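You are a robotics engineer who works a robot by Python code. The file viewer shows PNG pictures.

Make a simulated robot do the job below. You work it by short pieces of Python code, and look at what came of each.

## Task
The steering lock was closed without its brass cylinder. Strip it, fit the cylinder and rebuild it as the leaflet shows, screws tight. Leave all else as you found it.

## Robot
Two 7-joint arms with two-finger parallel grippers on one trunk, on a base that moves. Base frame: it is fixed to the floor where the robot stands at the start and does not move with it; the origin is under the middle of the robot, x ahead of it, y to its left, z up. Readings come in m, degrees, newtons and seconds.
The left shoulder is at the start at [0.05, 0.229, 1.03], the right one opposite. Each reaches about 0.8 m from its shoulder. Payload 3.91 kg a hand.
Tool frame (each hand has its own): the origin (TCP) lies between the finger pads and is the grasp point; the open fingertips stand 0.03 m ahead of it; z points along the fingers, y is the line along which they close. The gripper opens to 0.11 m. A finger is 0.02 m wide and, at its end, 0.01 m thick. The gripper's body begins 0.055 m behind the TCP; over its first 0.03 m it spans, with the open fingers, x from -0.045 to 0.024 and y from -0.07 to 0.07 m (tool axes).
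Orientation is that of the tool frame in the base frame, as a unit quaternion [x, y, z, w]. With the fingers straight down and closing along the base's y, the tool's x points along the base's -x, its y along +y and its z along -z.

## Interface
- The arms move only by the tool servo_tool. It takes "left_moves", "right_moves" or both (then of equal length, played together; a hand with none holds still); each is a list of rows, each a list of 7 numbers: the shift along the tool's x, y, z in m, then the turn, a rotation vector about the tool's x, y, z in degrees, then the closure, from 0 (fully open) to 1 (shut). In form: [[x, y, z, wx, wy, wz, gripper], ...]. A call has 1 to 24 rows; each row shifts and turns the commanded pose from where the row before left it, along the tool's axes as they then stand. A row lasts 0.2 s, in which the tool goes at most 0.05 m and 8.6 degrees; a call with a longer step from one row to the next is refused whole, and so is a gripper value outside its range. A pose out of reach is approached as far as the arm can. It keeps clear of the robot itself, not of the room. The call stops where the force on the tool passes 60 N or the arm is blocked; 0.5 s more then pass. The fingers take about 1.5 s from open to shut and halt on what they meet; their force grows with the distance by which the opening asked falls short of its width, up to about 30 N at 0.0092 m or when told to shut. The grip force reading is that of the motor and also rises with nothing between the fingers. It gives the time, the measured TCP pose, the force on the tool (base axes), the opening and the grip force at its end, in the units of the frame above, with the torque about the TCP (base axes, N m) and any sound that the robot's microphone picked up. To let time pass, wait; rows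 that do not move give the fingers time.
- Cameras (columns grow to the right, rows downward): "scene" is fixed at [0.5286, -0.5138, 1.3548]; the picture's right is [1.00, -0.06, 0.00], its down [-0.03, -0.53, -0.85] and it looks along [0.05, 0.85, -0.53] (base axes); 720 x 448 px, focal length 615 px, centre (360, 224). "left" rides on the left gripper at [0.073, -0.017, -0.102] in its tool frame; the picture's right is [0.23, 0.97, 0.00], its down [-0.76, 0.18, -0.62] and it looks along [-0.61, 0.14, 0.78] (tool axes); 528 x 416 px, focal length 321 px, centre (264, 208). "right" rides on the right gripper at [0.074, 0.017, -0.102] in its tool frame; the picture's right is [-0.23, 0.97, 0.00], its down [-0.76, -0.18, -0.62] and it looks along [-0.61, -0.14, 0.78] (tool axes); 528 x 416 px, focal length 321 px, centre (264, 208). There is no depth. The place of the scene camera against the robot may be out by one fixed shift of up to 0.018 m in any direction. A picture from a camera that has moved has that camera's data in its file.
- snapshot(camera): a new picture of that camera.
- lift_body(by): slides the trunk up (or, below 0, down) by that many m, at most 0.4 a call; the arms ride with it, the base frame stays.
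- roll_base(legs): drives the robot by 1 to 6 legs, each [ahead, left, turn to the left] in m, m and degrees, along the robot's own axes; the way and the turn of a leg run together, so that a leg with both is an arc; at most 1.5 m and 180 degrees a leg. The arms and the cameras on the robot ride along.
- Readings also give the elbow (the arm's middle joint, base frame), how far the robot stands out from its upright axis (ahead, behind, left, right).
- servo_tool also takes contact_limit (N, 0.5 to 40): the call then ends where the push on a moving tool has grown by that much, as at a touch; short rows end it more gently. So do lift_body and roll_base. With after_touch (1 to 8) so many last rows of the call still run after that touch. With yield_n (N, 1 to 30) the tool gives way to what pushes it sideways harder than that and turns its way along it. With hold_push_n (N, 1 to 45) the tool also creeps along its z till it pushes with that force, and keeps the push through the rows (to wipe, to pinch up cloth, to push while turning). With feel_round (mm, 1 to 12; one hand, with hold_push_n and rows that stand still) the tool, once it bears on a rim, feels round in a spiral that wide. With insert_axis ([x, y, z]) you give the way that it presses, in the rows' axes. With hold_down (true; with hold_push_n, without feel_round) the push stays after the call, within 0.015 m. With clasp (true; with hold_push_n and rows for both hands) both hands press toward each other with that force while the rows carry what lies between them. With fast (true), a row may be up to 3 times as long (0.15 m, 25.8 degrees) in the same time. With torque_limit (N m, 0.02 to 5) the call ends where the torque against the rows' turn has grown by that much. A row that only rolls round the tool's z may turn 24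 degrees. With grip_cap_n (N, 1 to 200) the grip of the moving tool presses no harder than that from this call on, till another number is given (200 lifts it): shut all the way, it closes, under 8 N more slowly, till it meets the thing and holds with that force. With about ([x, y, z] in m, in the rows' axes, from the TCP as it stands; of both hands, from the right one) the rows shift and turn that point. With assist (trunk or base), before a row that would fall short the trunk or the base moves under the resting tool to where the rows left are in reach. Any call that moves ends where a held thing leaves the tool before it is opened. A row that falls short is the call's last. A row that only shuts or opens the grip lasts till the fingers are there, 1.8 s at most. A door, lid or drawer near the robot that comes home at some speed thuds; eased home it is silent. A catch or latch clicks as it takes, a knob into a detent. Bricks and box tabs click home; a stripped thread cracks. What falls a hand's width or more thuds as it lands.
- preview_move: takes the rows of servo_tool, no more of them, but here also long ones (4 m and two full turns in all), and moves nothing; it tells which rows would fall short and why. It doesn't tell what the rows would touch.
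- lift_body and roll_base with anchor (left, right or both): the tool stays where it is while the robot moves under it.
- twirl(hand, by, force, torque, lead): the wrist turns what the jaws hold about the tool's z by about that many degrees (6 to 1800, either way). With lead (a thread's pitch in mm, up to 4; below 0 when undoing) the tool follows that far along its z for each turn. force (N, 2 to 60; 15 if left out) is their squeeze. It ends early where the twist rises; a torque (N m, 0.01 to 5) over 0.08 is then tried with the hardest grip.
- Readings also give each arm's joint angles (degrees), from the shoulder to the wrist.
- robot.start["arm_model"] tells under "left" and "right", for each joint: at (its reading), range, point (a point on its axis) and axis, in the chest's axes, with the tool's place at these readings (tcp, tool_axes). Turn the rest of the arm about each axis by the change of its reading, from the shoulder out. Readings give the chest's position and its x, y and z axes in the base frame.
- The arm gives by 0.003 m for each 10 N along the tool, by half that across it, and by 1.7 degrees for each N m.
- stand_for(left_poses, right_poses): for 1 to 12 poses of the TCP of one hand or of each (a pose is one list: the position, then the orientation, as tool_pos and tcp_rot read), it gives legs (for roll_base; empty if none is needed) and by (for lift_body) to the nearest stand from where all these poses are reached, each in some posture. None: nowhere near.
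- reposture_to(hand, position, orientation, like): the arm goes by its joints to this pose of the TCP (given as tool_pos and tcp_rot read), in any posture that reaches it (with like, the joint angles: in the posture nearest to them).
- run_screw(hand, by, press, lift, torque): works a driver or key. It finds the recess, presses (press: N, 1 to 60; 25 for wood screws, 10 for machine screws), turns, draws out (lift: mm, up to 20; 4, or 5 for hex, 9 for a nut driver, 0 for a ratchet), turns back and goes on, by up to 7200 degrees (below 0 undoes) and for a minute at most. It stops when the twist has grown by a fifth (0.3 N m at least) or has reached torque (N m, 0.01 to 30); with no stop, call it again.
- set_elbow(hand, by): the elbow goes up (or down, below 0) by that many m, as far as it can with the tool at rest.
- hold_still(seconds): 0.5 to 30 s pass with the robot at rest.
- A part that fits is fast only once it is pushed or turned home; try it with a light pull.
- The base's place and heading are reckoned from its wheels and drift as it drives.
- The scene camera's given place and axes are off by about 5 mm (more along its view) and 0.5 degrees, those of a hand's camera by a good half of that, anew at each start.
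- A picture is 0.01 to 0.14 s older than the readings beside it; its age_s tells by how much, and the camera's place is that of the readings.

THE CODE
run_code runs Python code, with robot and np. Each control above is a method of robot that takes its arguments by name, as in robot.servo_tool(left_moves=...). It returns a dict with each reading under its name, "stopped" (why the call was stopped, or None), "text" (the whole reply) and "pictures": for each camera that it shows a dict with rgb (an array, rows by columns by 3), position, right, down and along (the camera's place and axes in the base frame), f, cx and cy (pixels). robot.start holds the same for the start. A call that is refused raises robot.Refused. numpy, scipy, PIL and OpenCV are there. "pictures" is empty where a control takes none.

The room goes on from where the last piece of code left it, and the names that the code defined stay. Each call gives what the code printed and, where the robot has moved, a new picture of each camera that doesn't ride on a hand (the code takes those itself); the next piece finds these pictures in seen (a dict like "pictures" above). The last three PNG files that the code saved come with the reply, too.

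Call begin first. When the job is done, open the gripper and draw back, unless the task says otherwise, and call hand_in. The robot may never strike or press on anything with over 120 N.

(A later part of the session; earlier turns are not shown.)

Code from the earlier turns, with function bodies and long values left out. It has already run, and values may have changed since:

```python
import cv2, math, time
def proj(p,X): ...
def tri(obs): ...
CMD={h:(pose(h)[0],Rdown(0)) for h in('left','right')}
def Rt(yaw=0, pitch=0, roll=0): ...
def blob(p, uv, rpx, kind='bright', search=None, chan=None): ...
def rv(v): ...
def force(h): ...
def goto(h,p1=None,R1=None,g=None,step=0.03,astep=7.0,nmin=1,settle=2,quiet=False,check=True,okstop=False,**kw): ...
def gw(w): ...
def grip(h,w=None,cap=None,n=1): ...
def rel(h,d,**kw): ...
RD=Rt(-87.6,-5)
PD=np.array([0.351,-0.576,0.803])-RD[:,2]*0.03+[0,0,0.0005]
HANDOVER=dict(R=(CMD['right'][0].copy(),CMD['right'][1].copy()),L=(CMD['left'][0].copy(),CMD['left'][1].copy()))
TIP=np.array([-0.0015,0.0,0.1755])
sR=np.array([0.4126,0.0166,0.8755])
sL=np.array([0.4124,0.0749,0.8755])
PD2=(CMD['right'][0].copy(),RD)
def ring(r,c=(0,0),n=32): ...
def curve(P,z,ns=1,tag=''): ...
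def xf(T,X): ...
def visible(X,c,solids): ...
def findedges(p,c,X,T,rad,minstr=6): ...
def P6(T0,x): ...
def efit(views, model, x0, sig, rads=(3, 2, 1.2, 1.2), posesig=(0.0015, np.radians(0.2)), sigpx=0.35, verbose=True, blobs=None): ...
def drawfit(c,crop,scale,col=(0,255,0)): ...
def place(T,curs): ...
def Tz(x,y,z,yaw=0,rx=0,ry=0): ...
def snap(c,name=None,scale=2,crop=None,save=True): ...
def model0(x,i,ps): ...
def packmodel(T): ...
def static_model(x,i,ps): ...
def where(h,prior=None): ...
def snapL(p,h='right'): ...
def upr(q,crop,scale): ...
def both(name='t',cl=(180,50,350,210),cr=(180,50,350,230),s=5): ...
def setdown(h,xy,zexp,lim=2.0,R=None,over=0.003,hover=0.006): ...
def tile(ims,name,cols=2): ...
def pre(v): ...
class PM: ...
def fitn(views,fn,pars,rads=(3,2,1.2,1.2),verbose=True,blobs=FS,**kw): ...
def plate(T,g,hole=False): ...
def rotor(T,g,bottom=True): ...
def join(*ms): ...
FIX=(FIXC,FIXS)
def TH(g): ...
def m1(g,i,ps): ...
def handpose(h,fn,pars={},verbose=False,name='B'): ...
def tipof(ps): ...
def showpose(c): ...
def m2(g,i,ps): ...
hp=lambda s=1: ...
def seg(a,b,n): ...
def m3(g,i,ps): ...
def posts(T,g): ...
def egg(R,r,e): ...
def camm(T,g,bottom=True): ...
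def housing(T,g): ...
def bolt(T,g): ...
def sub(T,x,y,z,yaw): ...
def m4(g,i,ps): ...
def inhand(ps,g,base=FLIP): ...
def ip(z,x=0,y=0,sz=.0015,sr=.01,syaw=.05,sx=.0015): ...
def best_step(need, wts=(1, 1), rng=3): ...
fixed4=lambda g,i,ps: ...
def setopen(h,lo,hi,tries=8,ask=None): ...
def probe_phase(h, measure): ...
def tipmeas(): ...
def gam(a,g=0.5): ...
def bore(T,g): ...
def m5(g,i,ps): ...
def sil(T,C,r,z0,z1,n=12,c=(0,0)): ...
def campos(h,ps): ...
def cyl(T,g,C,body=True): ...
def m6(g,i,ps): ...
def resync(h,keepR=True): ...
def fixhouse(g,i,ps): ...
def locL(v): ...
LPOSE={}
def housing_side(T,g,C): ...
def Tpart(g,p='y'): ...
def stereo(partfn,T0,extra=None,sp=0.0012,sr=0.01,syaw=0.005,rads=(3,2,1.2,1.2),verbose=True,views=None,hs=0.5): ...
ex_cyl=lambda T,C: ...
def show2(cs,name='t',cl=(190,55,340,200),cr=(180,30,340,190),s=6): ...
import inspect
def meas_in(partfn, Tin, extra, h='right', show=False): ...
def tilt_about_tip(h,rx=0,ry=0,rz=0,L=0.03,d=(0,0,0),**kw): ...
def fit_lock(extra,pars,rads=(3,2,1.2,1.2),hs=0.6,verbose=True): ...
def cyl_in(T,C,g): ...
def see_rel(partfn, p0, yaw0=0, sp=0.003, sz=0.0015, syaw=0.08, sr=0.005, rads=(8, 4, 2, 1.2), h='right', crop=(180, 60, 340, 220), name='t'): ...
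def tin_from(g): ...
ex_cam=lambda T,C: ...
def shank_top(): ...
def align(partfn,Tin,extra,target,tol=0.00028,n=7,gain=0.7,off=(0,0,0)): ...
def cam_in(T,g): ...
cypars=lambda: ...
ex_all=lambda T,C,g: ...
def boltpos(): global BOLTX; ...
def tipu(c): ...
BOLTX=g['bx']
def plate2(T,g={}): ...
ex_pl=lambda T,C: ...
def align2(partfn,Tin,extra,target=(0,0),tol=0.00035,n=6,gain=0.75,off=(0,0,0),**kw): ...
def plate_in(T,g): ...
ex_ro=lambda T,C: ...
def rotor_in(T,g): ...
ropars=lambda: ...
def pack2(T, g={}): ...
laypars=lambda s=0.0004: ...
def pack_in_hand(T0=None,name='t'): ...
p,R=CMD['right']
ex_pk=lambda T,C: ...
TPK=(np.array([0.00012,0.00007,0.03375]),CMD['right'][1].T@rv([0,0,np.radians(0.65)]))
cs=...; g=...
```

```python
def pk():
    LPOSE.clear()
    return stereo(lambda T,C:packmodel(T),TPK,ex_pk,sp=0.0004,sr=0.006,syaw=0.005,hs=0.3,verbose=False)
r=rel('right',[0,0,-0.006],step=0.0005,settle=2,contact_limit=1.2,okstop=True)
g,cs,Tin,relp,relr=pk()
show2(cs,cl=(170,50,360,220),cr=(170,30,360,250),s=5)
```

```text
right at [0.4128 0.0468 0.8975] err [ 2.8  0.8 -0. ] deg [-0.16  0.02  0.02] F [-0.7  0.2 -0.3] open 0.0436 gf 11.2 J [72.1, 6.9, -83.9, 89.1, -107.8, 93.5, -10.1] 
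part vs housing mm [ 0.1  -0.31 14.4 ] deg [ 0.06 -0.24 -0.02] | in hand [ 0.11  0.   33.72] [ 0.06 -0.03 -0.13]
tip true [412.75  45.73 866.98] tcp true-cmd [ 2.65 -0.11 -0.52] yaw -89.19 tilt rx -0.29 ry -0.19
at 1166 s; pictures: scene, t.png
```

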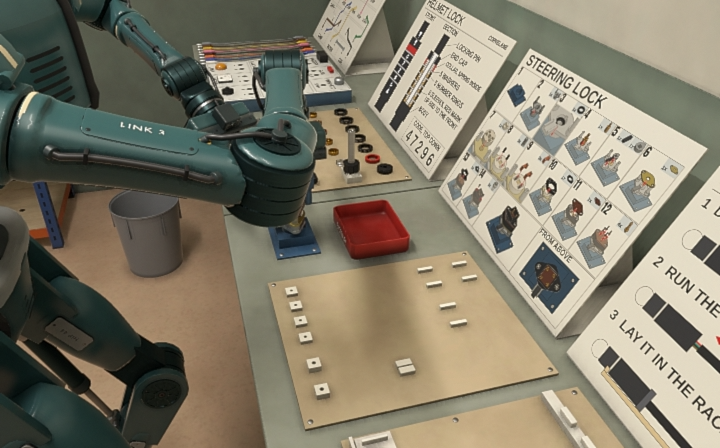

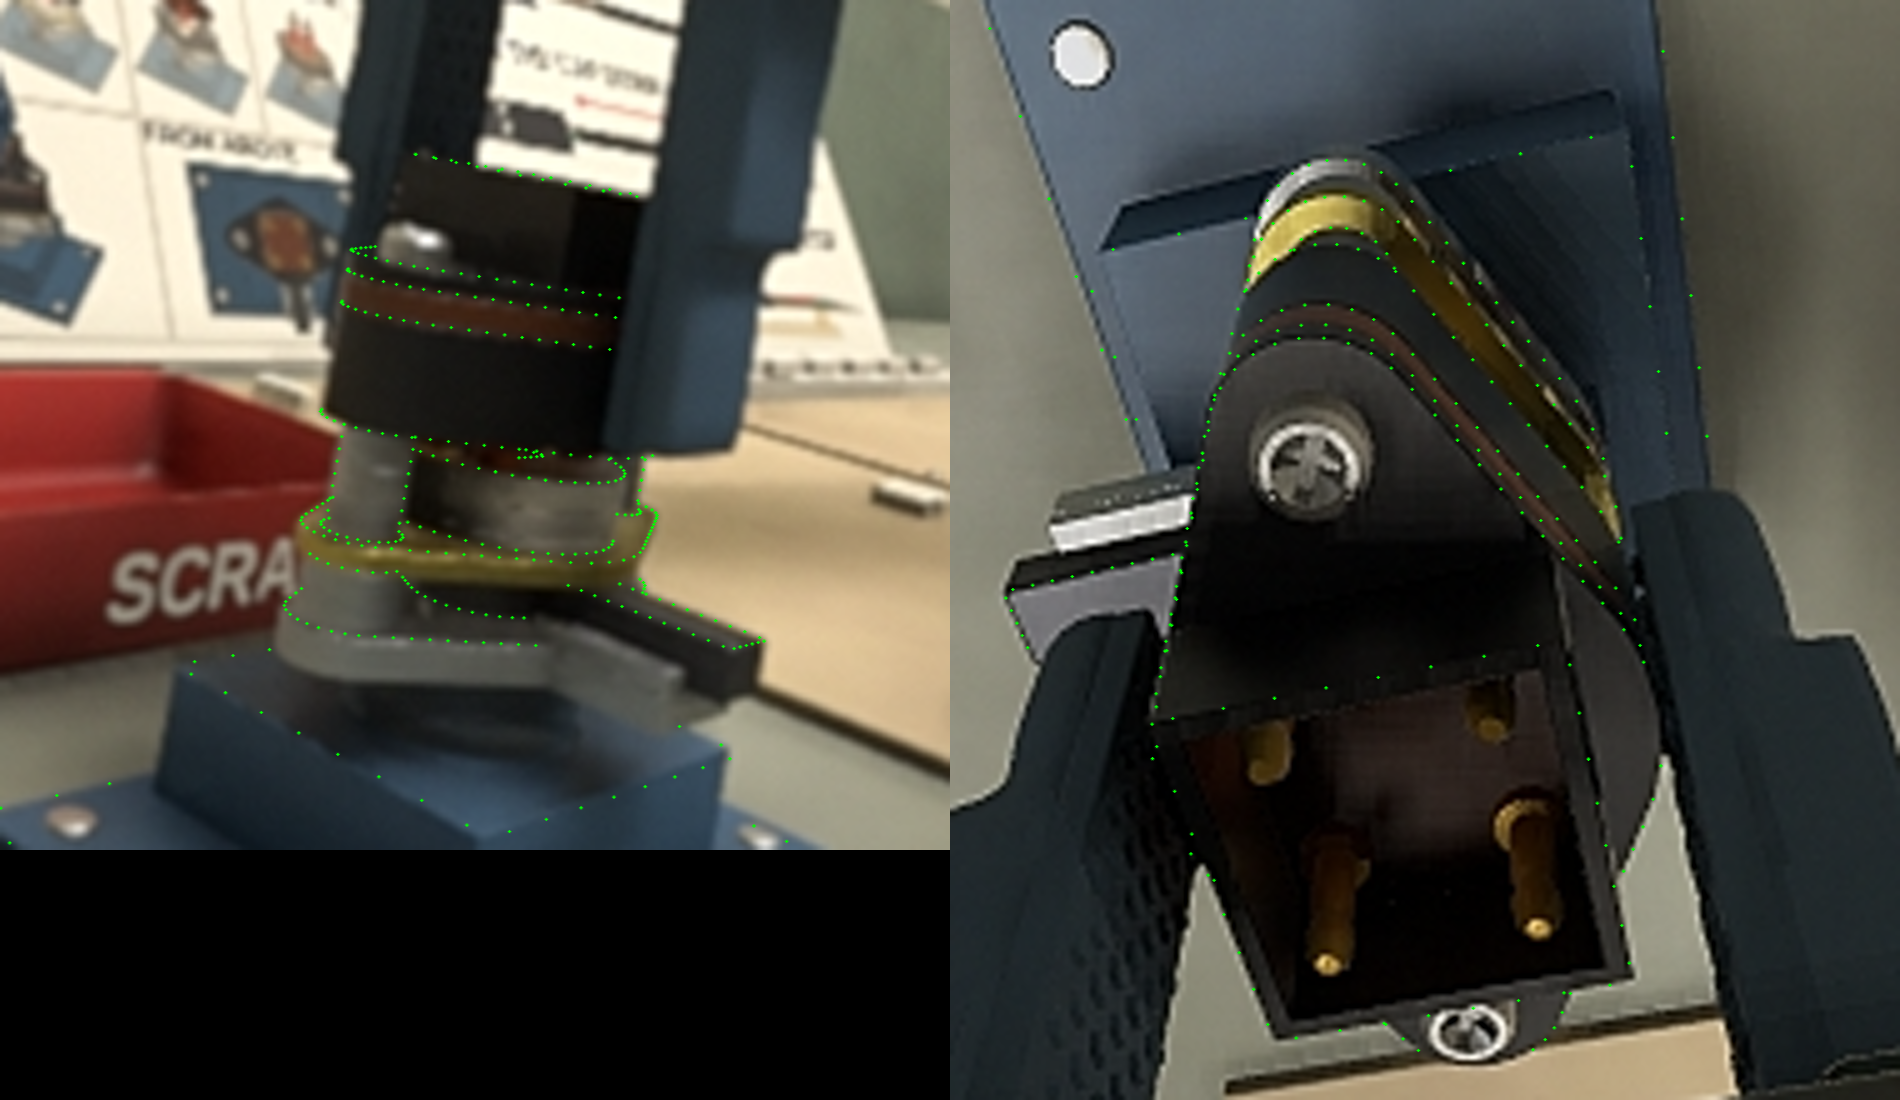

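```python
def crops(vl,vr):
    a=cv2.resize(np.ascontiguousarray(vl['rgb'][80:190,250:320][::-1,::-1]),None,fx=4,fy=4,interpolation=cv2.INTER_CUBIC)
    b=cv2.resize(np.ascontiguousarray(np.vstack([vr['rgb'][100:155,210:300],vr['rgb'][205:260,230:320]])),None,fx=4,fy=4,interpolation=cv2.INTER_CUBIC)
    return np.hstack([a,b])
ims=[crops(cs[1],cs[0])]
for i in range(3):
    r=rel('right',[0,0,-0.002],step=0.0005,settle=2,contact_limit=1.2,okstop=True,quiet=True)
    g,cs,Tin,relp,relr=pk();ims.append(crops(cs[1],cs[0]))
    if r['stopped']: break
tile(ims,'t',cols=2)
```

```text
part vs housing mm [ 0.11 -0.35 11.94] deg [-0.01 -0.13  0.08] | in hand [ 0.11 -0.02 33.66] [-0.05  0.04 -0.11]
tip true [412.74  45.69 864.48] tcp true-cmd [ 2.66 -0.18 -1.03] yaw -89.17 tilt rx -0.24 ry -0.16
right at [0.4135 0.0477 0.8922] err [ 3.5  1.7 -1.3] deg [-0.16  0.02  0.02] F [ 0.1  0.3 -0.6] open 0.0436 gf 11.6 J [71.7, 6.9, -84.2, 88.8, -108.2, 93.0, -10.2] 
part vs housing mm [ 0.14 -0.34  9.47] deg [ 0.1  -0.35  0.19] | in hand [ 0.15  0.04 33.68] [ 0.02 -0.13  0.08]
tip true [412.75  45.61 862.16] tcp true-cmd [ 2.64 -0.29 -1.34] yaw -89.17 tilt rx -0.19 ry -0.20
part vs housing mm [-0.05 -0.36  8.49] deg [-0.05 -0.25 -0.32] | in hand [ 0.06  0.07 33.81] [-0.02 -0.27  0.07]
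tip true [412.94  45.72 861.22] tcp true-cmd [ 2.93 -0.14 -0.28] yaw -89.21 tilt rx -0.28 ry -0.00
at 1171 s; pictures: scene, t.png
```

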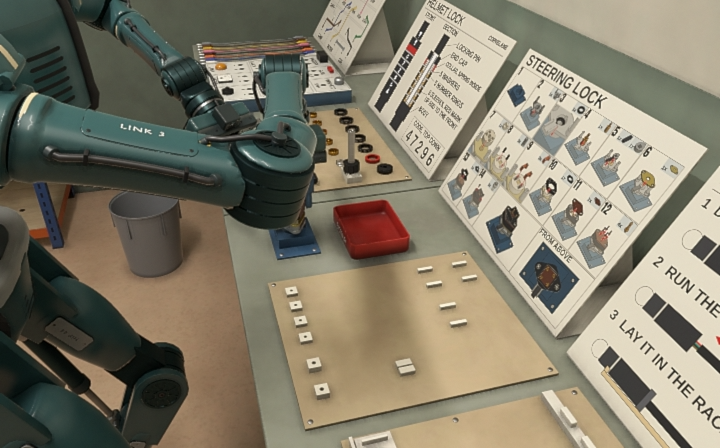

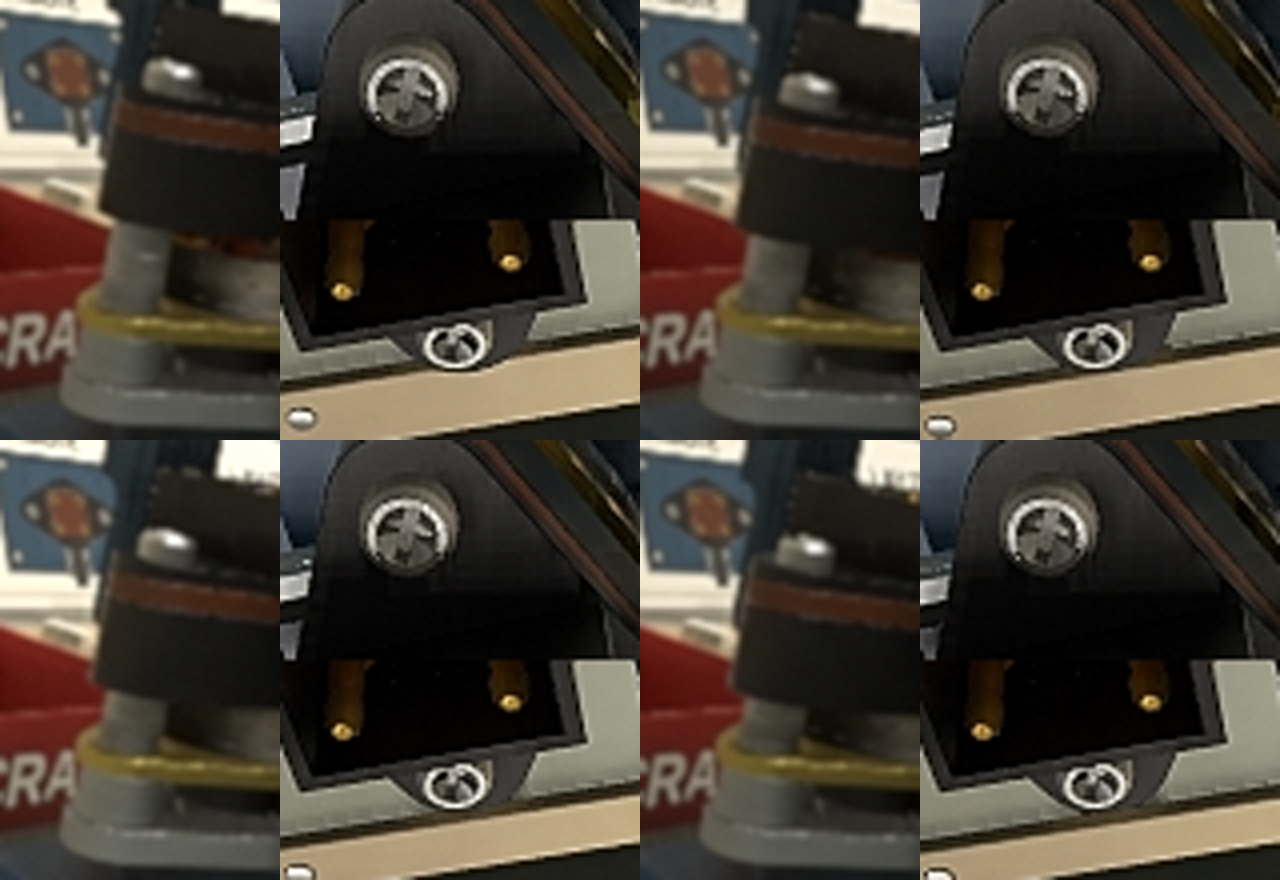

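```python
ims=[]
for i in range(4):
    r=rel('right',[0,0,-0.0017],step=0.0005,settle=2,contact_limit=1.2,okstop=True,quiet=True)
    g,cs,Tin,relp,relr=pk();ims.append(crops(cs[1],cs[0]));print(force('right').round(1))
    if r['stopped']: break
tile(ims,'t',cols=2)
```

```text
part vs housing mm [ 0.03 -0.32  5.98] deg [ 0.16 -0.34  0.07] | in hand [ 0.18 -0.01 33.66] [ 0.06 -0.01  0.06]
tip true [412.65  45.55 858.69] tcp true-cmd [ 2.49 -0.38 -1.11] yaw -89.14 tilt rx -0.14 ry -0.31
[-0.1 -0.1 -0.3]
part vs housing mm [ 0.19 -0.38  4.72] deg [ 0.13 -0.38  0.43] | in hand [ 0.15  0.01 33.73] [ 0.06 -0.1   0.11]
tip true [412.72  45.54 857.46] tcp true-cmd [ 2.59 -0.38 -0.64] yaw -89.13 tilt rx -0.14 ry -0.25
[ 0.1  0.2 -0.7]
right at [0.4129 0.0479 0.8859] err [ 2.9  1.9 -0.5] deg [-0.09 -0.07  0.02] F [-0.9  1.2  0.1] open 0.0436 gf 11.4 J [71.2, 6.9, -84.7, 88.5, -108.7, 92.3, -10.4] ['stopped in row 4 (right hand): the force on the tool changed']
part vs housing mm [-0.05 -0.13  3.5 ] deg [ 0.33 -0.3   0.22] | in hand [ 0.2  -0.02 33.71] [ 0.13 -0.01  0.08]
tip true [412.73  45.5  856.27] tcp true-cmd [ 2.6  -0.49  0.37] yaw -89.14 tilt rx -0.01 ry -0.26
[-0.9  1.2  0.1]
at 1175 s; pictures: scene, t.png
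```

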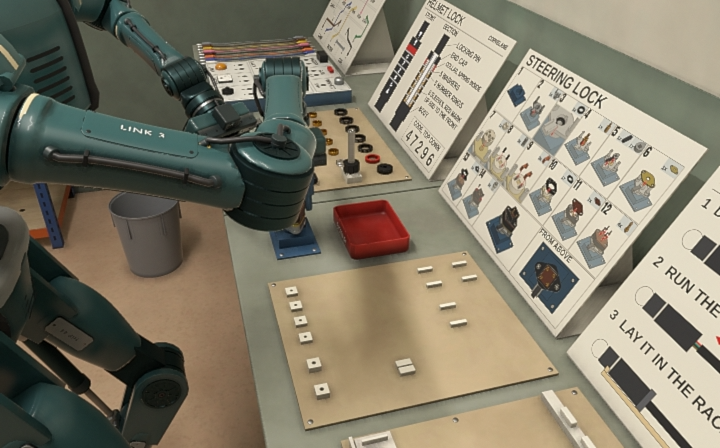

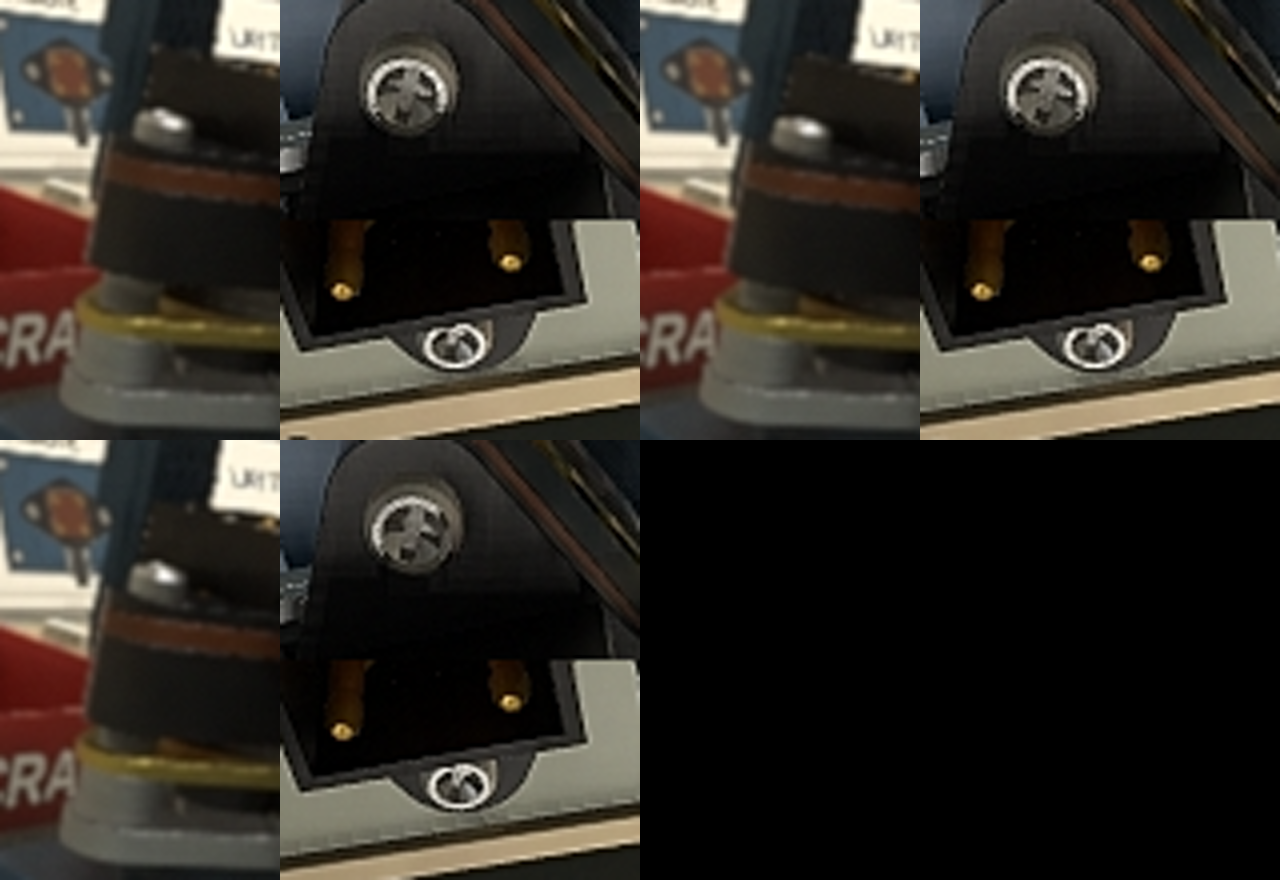

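```python
ims=[]
for i in range(4):
    r=rel('right',[0,0,-0.001],step=0.0005,settle=3,contact_limit=2.5,okstop=True,quiet=True)
    g,cs,Tin,relp,relr=pk();ims.append(crops(cs[1],cs[0]));print(force('right').round(1),r['right_moment'])
    if r['stopped'] or relp[2]<0.0004 or force('right')[2]>2: break
tile(ims,'t',cols=2)
```

```text
part vs housing mm [ 0.1  -0.36  3.33] deg [ 0.09 -0.37  0.24] | in hand [ 0.09  0.01 33.8 ] [-0.   -0.14  0.06]
tip true [412.86  45.53 856.12] tcp true-cmd [ 2.76 -0.36  1.22] yaw -89.13 tilt rx -0.20 ry -0.20
[ 0.1  0.2 -0.6] [0.01, 0.0, -0.04]
part vs housing mm [ 0.11 -0.36  2.07] deg [ 0.09 -0.39  0.52] | in hand [ 0.09  0.03 33.81] [ 0.02 -0.22  0.12]
tip true [412.76  45.6  854.78] tcp true-cmd [ 2.68 -0.27  0.88] yaw -89.14 tilt rx -0.24 ry -0.16
[ 0.  -0.1 -0.7] [-0.03, 0.03, -0.06]
part vs housing mm [ 0.06 -0.19  0.75] deg [ 0.25 -0.56  0.25] | in hand [ 0.26  0.11 33.7 ] [ 0.2  -0.32  0.13]
tip true [412.74  45.51 853.37] tcp true-cmd [ 2.63 -0.38  0.47] yaw -89.17 tilt rx -0.21 ry -0.21
[ 0.4 -0.3 -0.5] [-0.02, 0.01, -0.02]
part vs housing mm [ 0.08 -0.19  0.78] deg [ 0.29 -0.7   0.25] | in hand [ 0.27  0.12 33.7 ] [ 0.21 -0.38  0.14]
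tip true [412.73  45.5  853.44] tcp true-cmd [ 2.59 -0.4   1.54] yaw -89.16 tilt rx -0.18 ry -0.27
[ 0.1  0.3 -0.4] [0.01, 0.01, -0.02]
at 1180 s; pictures: scene, t.png
```

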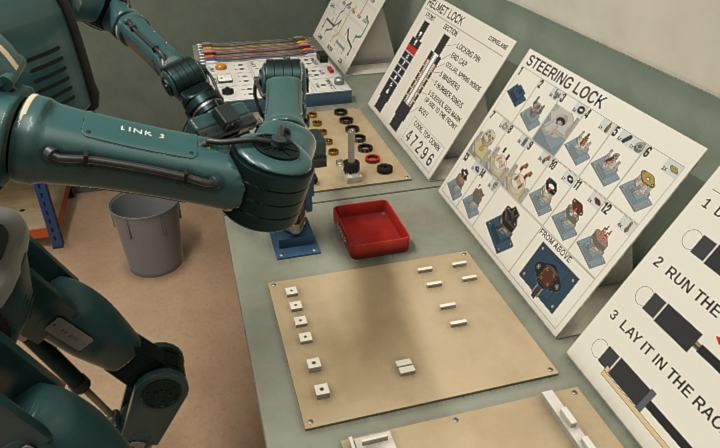

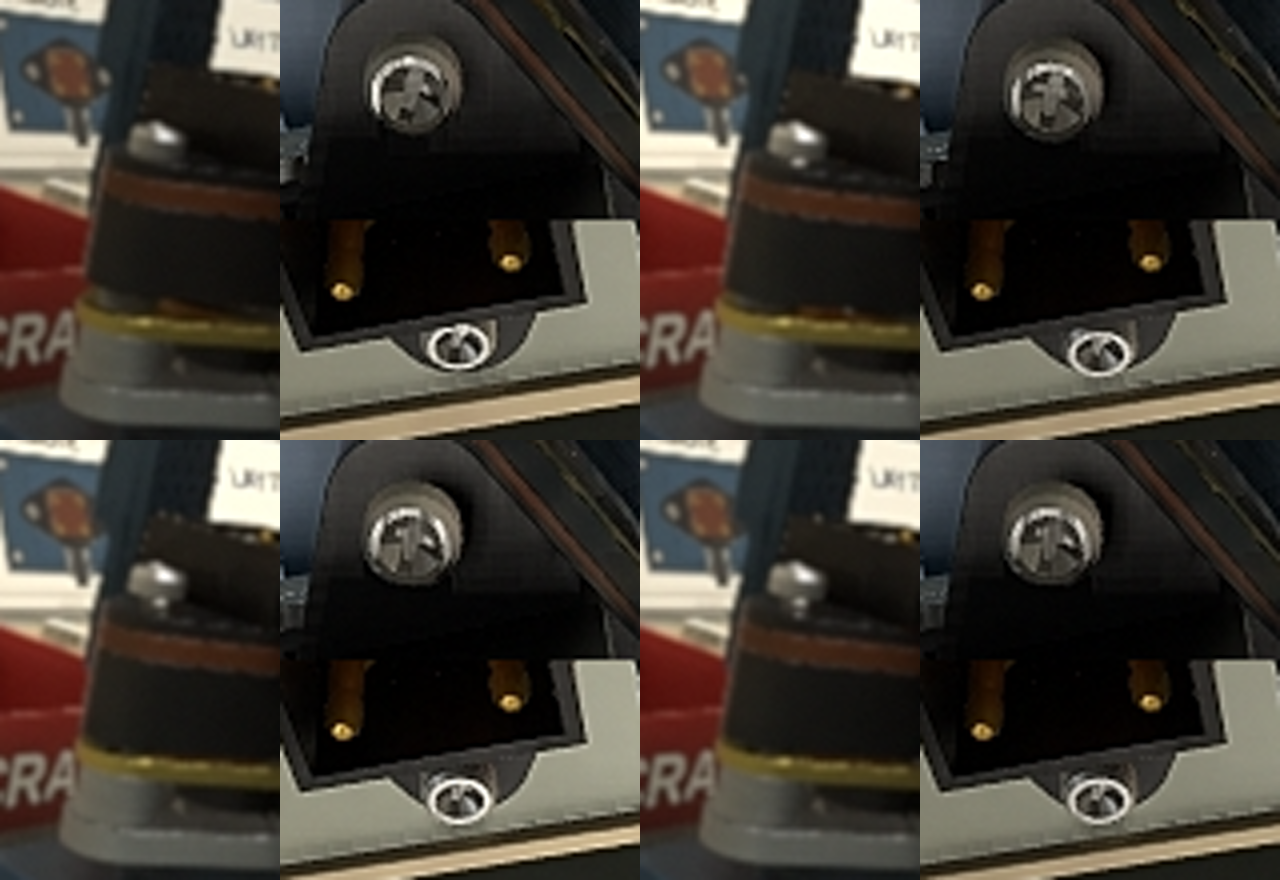

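```python
r=rel('right',[0,0,-0.003],step=0.0004,settle=3,contact_limit=2.5,okstop=True)
g,cs,Tin,relp,relr=pk();print(force('right').round(1),r['right_moment'])
show2(cs,cl=(170,50,360,220),cr=(170,30,360,270),s=5)
```

```text
right at [0.4123 0.0459 0.8812] err [ 2.3 -0.1  2.3] deg [-0.09 -0.07  0.02] F [-0.1 -0.2  0.3] open 0.0436 gf 11.3 J [70.9, 6.8, -85.0, 88.2, -109.0, 91.9, -10.5] ['stopped in row 5 (right hand): the force on the tool changed']
part vs housing mm [ 0.06 -0.28 -0.15] deg [ 0.35 -0.29  0.65] | in hand [ 0.2  -0.04 33.7 ] [ 0.11 -0.01  0.09]
tip true [412.84  45.5  852.66] tcp true-cmd [ 2.71 -0.49  1.46] yaw -89.15 tilt rx -0.02 ry -0.25
[-0.1 -0.2  0.3] [-0.02, 0.0, -0.02]
at 1182 s; pictures: scene, t.png
```

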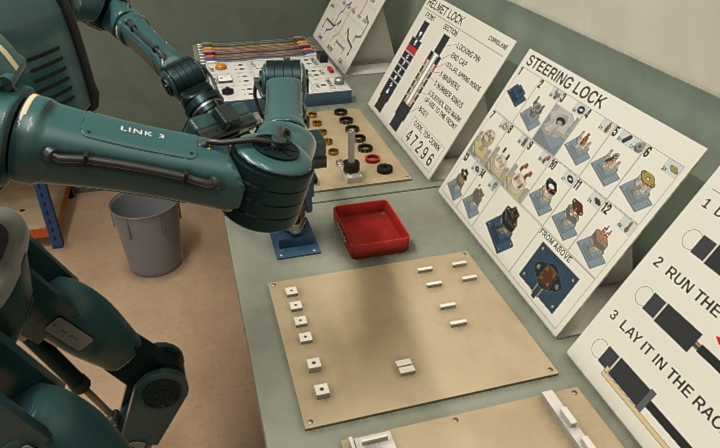

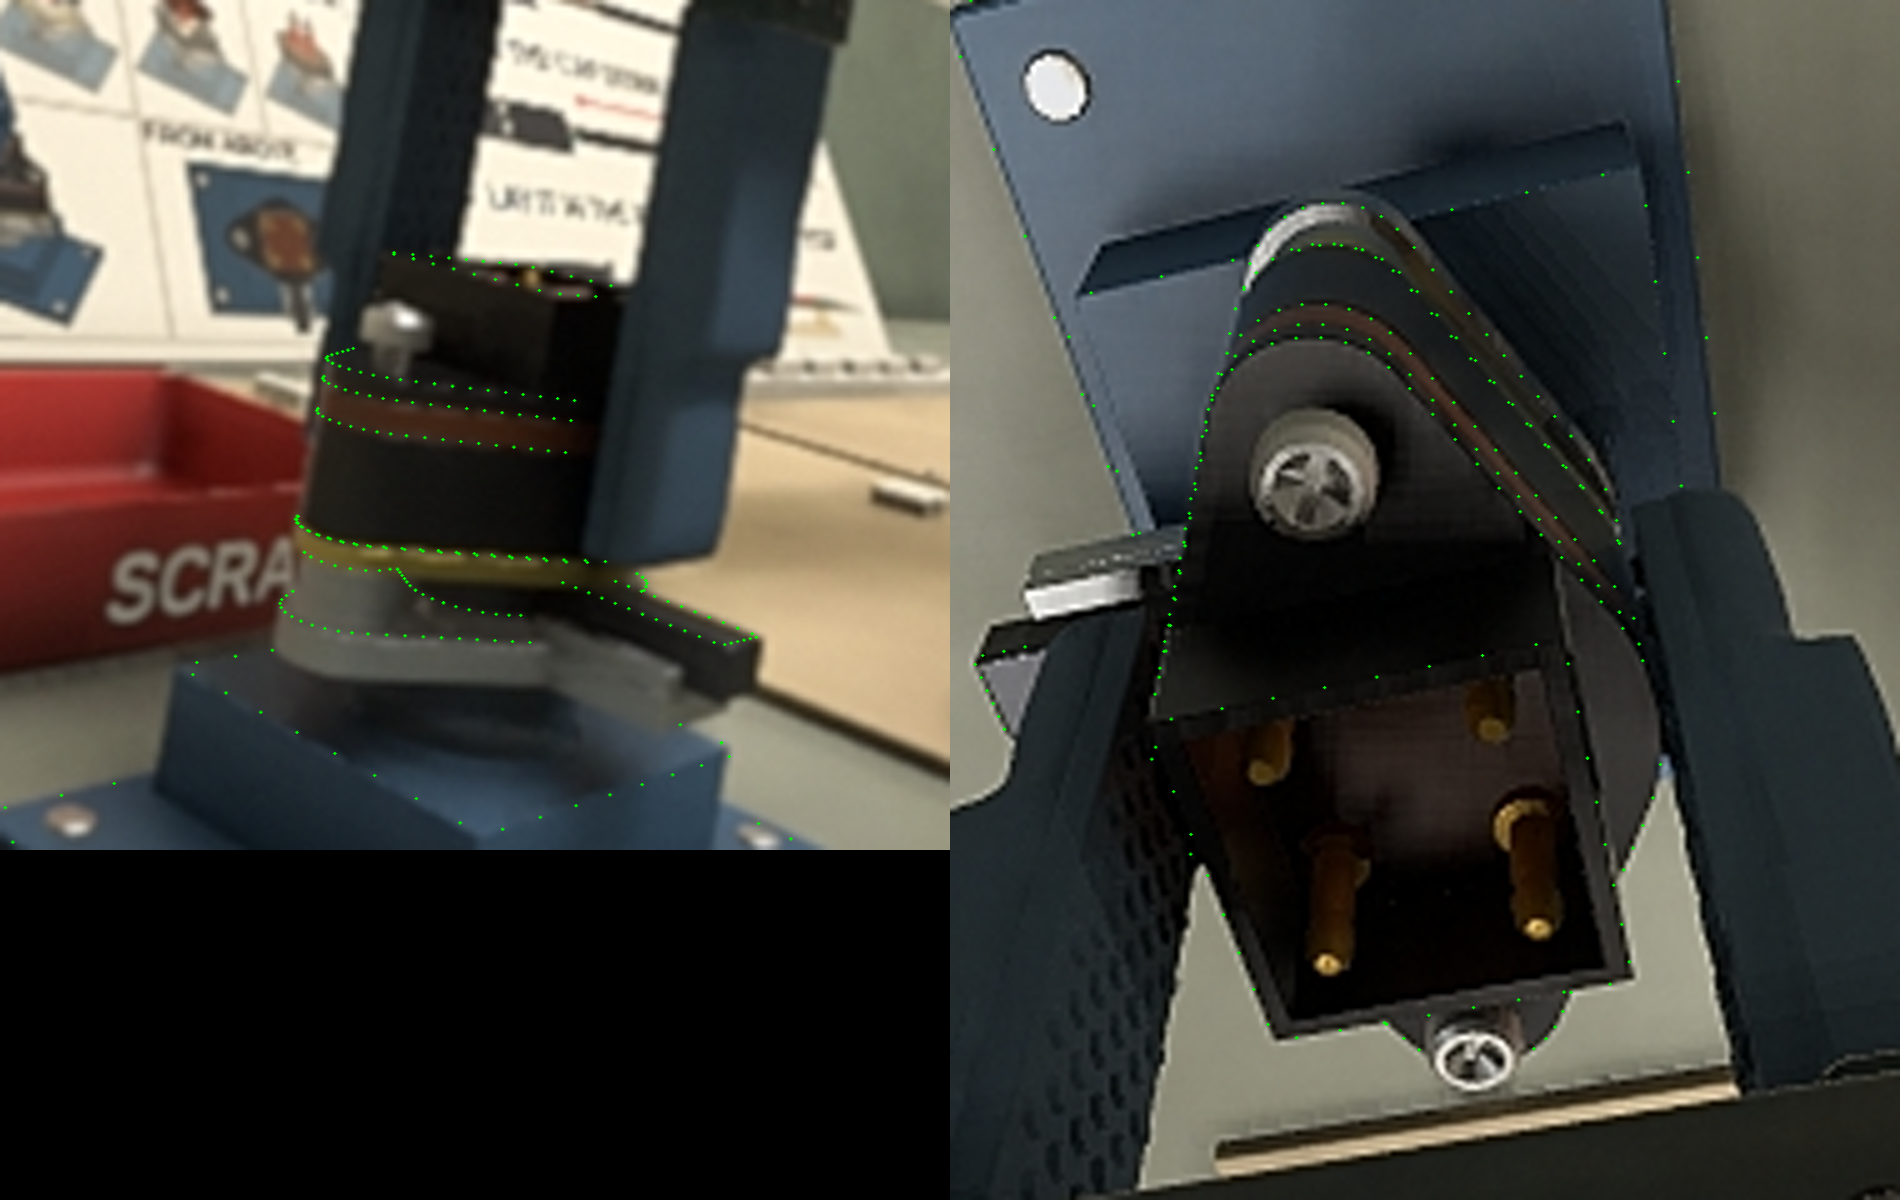

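```python
grip('right',0.058,n=2)
rel('right',[0,0,0.045],step=0.005,quiet=True)
both('t',cl=(170,50,360,220),cr=(180,30,350,220))
print(HANDOVER,PD,PD2,RD,TIP,sR,sL)
```

```text
right grip: open 0.0586 gf 0.1 F [0.1 0.1 0.1] M [0.02, -0.02, -0.01] pos [0.4123 0.0459 0.8812] 
{'R': (array([ 0.42, -0.14,  1.  ]), array([[-0.,  1., -0.],
       [ 0.,  0.,  1.],
       [ 1.,  0., -0.]])), 'L': (array([ 0.4205, -0.1174,  1.0512]), array([[-0.0003,  0.9998, -0.019 ],
       [ 0.9996, -0.0003, -0.0288],
       [-0.0288, -0.019 , -0.9994]]))} [ 0.3511 -0.5786  0.8334] (array([ 0.3511, -0.5786,  0.8348]), array([[-0.0417,  0.9991, -0.0036],
       [ 0.9953,  0.0419,  0.0871],
       [ 0.0872,  0.    , -0.9962]])) [[-0.0417  0.9991 -0.0036]
 [ 0.9953  0.0419  0.0871]
 [ 0.0872  0.     -0.9962]] [-0.0015  0.      0.1755] [0.4126 0.0166 0.8755] [0.4124 0.0749 0.8755]
at 1186 s; pictures: scene, t.png
```

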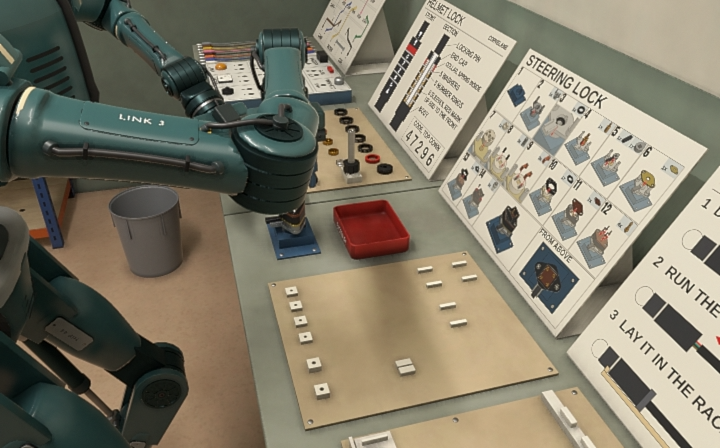

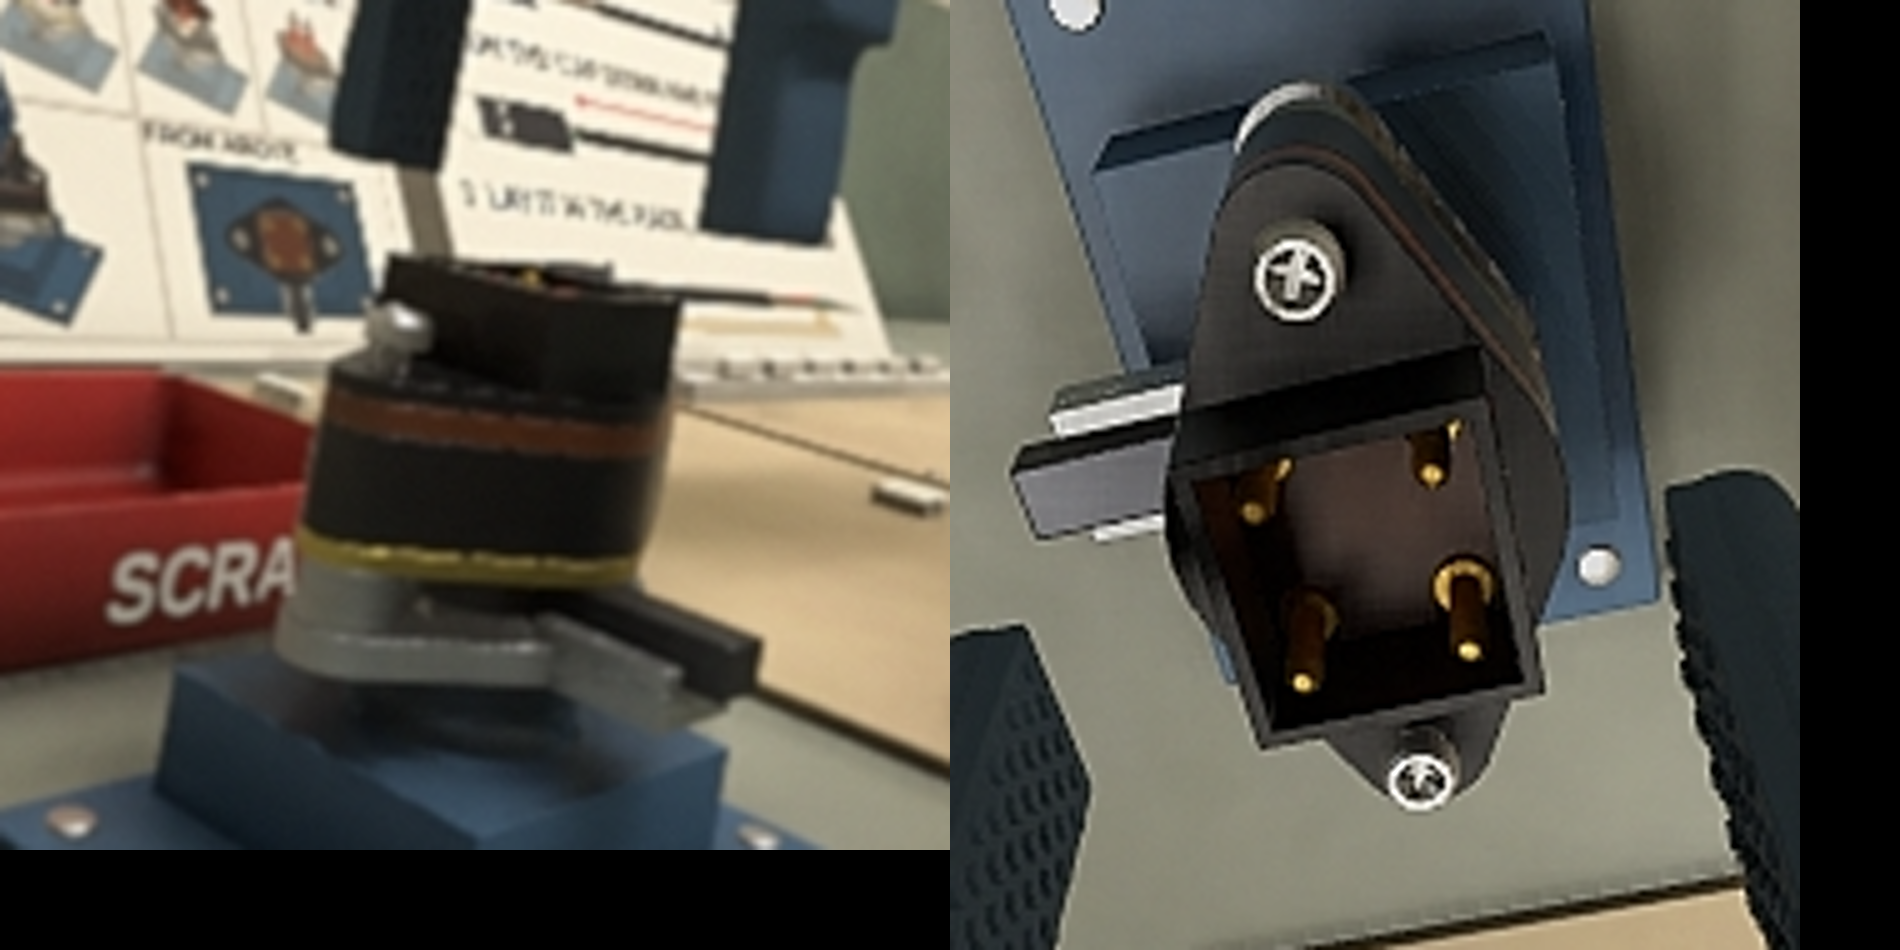

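```python
v1=pre(snap('right','B',save=False));LPOSE.clear();vl=locL(snap('left','A',save=False))
goto('right',[0.4102,0.046,0.94],quiet=True)
goto('right',[0.4202,0.046,0.94],Rt(0),quiet=True,settle=4)
grip('right',0.11)
v2=pre(snap('right','C',save=False))
def head(T,x,y,z):
    return place((T[0]+T[1]@np.array([x,y,z]),T[1]),[curve(ring(SH['r'],n=20),0)]),[]
SH=dict(r=0.0038)
def m(g,i,ps):
    T=TH(g);P=sub(T,g['kx'],g['ky'],g['kz'],g['kyaw'])
    return join(FIX,housing(T,{}),plate_in(T,{}),packmodel(P),bolt(T,dict(bx=g['bx'],by=-0.0003)))
g,cs=fitn([v1,v2,vl],m,dict(**hp(0.5),kx=(0,.0005),ky=(0,.0005),kz=(0,.0005),kyaw=(0,.01),bx=(BOLTX,.001)))
HE={}
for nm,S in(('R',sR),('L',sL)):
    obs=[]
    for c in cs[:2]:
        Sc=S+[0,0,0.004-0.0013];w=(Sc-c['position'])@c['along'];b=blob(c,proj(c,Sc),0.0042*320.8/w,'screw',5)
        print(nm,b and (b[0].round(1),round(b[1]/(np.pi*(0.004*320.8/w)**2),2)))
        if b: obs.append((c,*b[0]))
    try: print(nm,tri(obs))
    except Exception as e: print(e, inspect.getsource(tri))
tile([drawfit(cs[1],(180,70,350,200),6),drawfit(cs[0],(180,40,350,210),5)],'t',cols=2)
```

```text
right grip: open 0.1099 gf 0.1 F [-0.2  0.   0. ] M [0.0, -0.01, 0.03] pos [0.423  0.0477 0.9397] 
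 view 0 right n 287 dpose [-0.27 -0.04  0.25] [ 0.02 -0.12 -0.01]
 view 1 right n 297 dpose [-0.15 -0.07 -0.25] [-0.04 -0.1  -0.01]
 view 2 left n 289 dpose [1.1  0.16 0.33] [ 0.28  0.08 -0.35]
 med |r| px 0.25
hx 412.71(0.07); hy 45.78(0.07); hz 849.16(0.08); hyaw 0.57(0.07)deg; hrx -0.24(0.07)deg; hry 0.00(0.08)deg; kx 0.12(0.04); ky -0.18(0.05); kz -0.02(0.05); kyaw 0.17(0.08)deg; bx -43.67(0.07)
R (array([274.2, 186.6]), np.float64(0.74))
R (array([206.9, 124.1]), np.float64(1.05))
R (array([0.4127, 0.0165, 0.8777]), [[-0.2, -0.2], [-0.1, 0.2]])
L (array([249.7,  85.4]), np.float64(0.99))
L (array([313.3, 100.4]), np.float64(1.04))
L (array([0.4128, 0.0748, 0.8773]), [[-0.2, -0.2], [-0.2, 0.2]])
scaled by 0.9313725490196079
at 1191 s; pictures: scene, t.png
```

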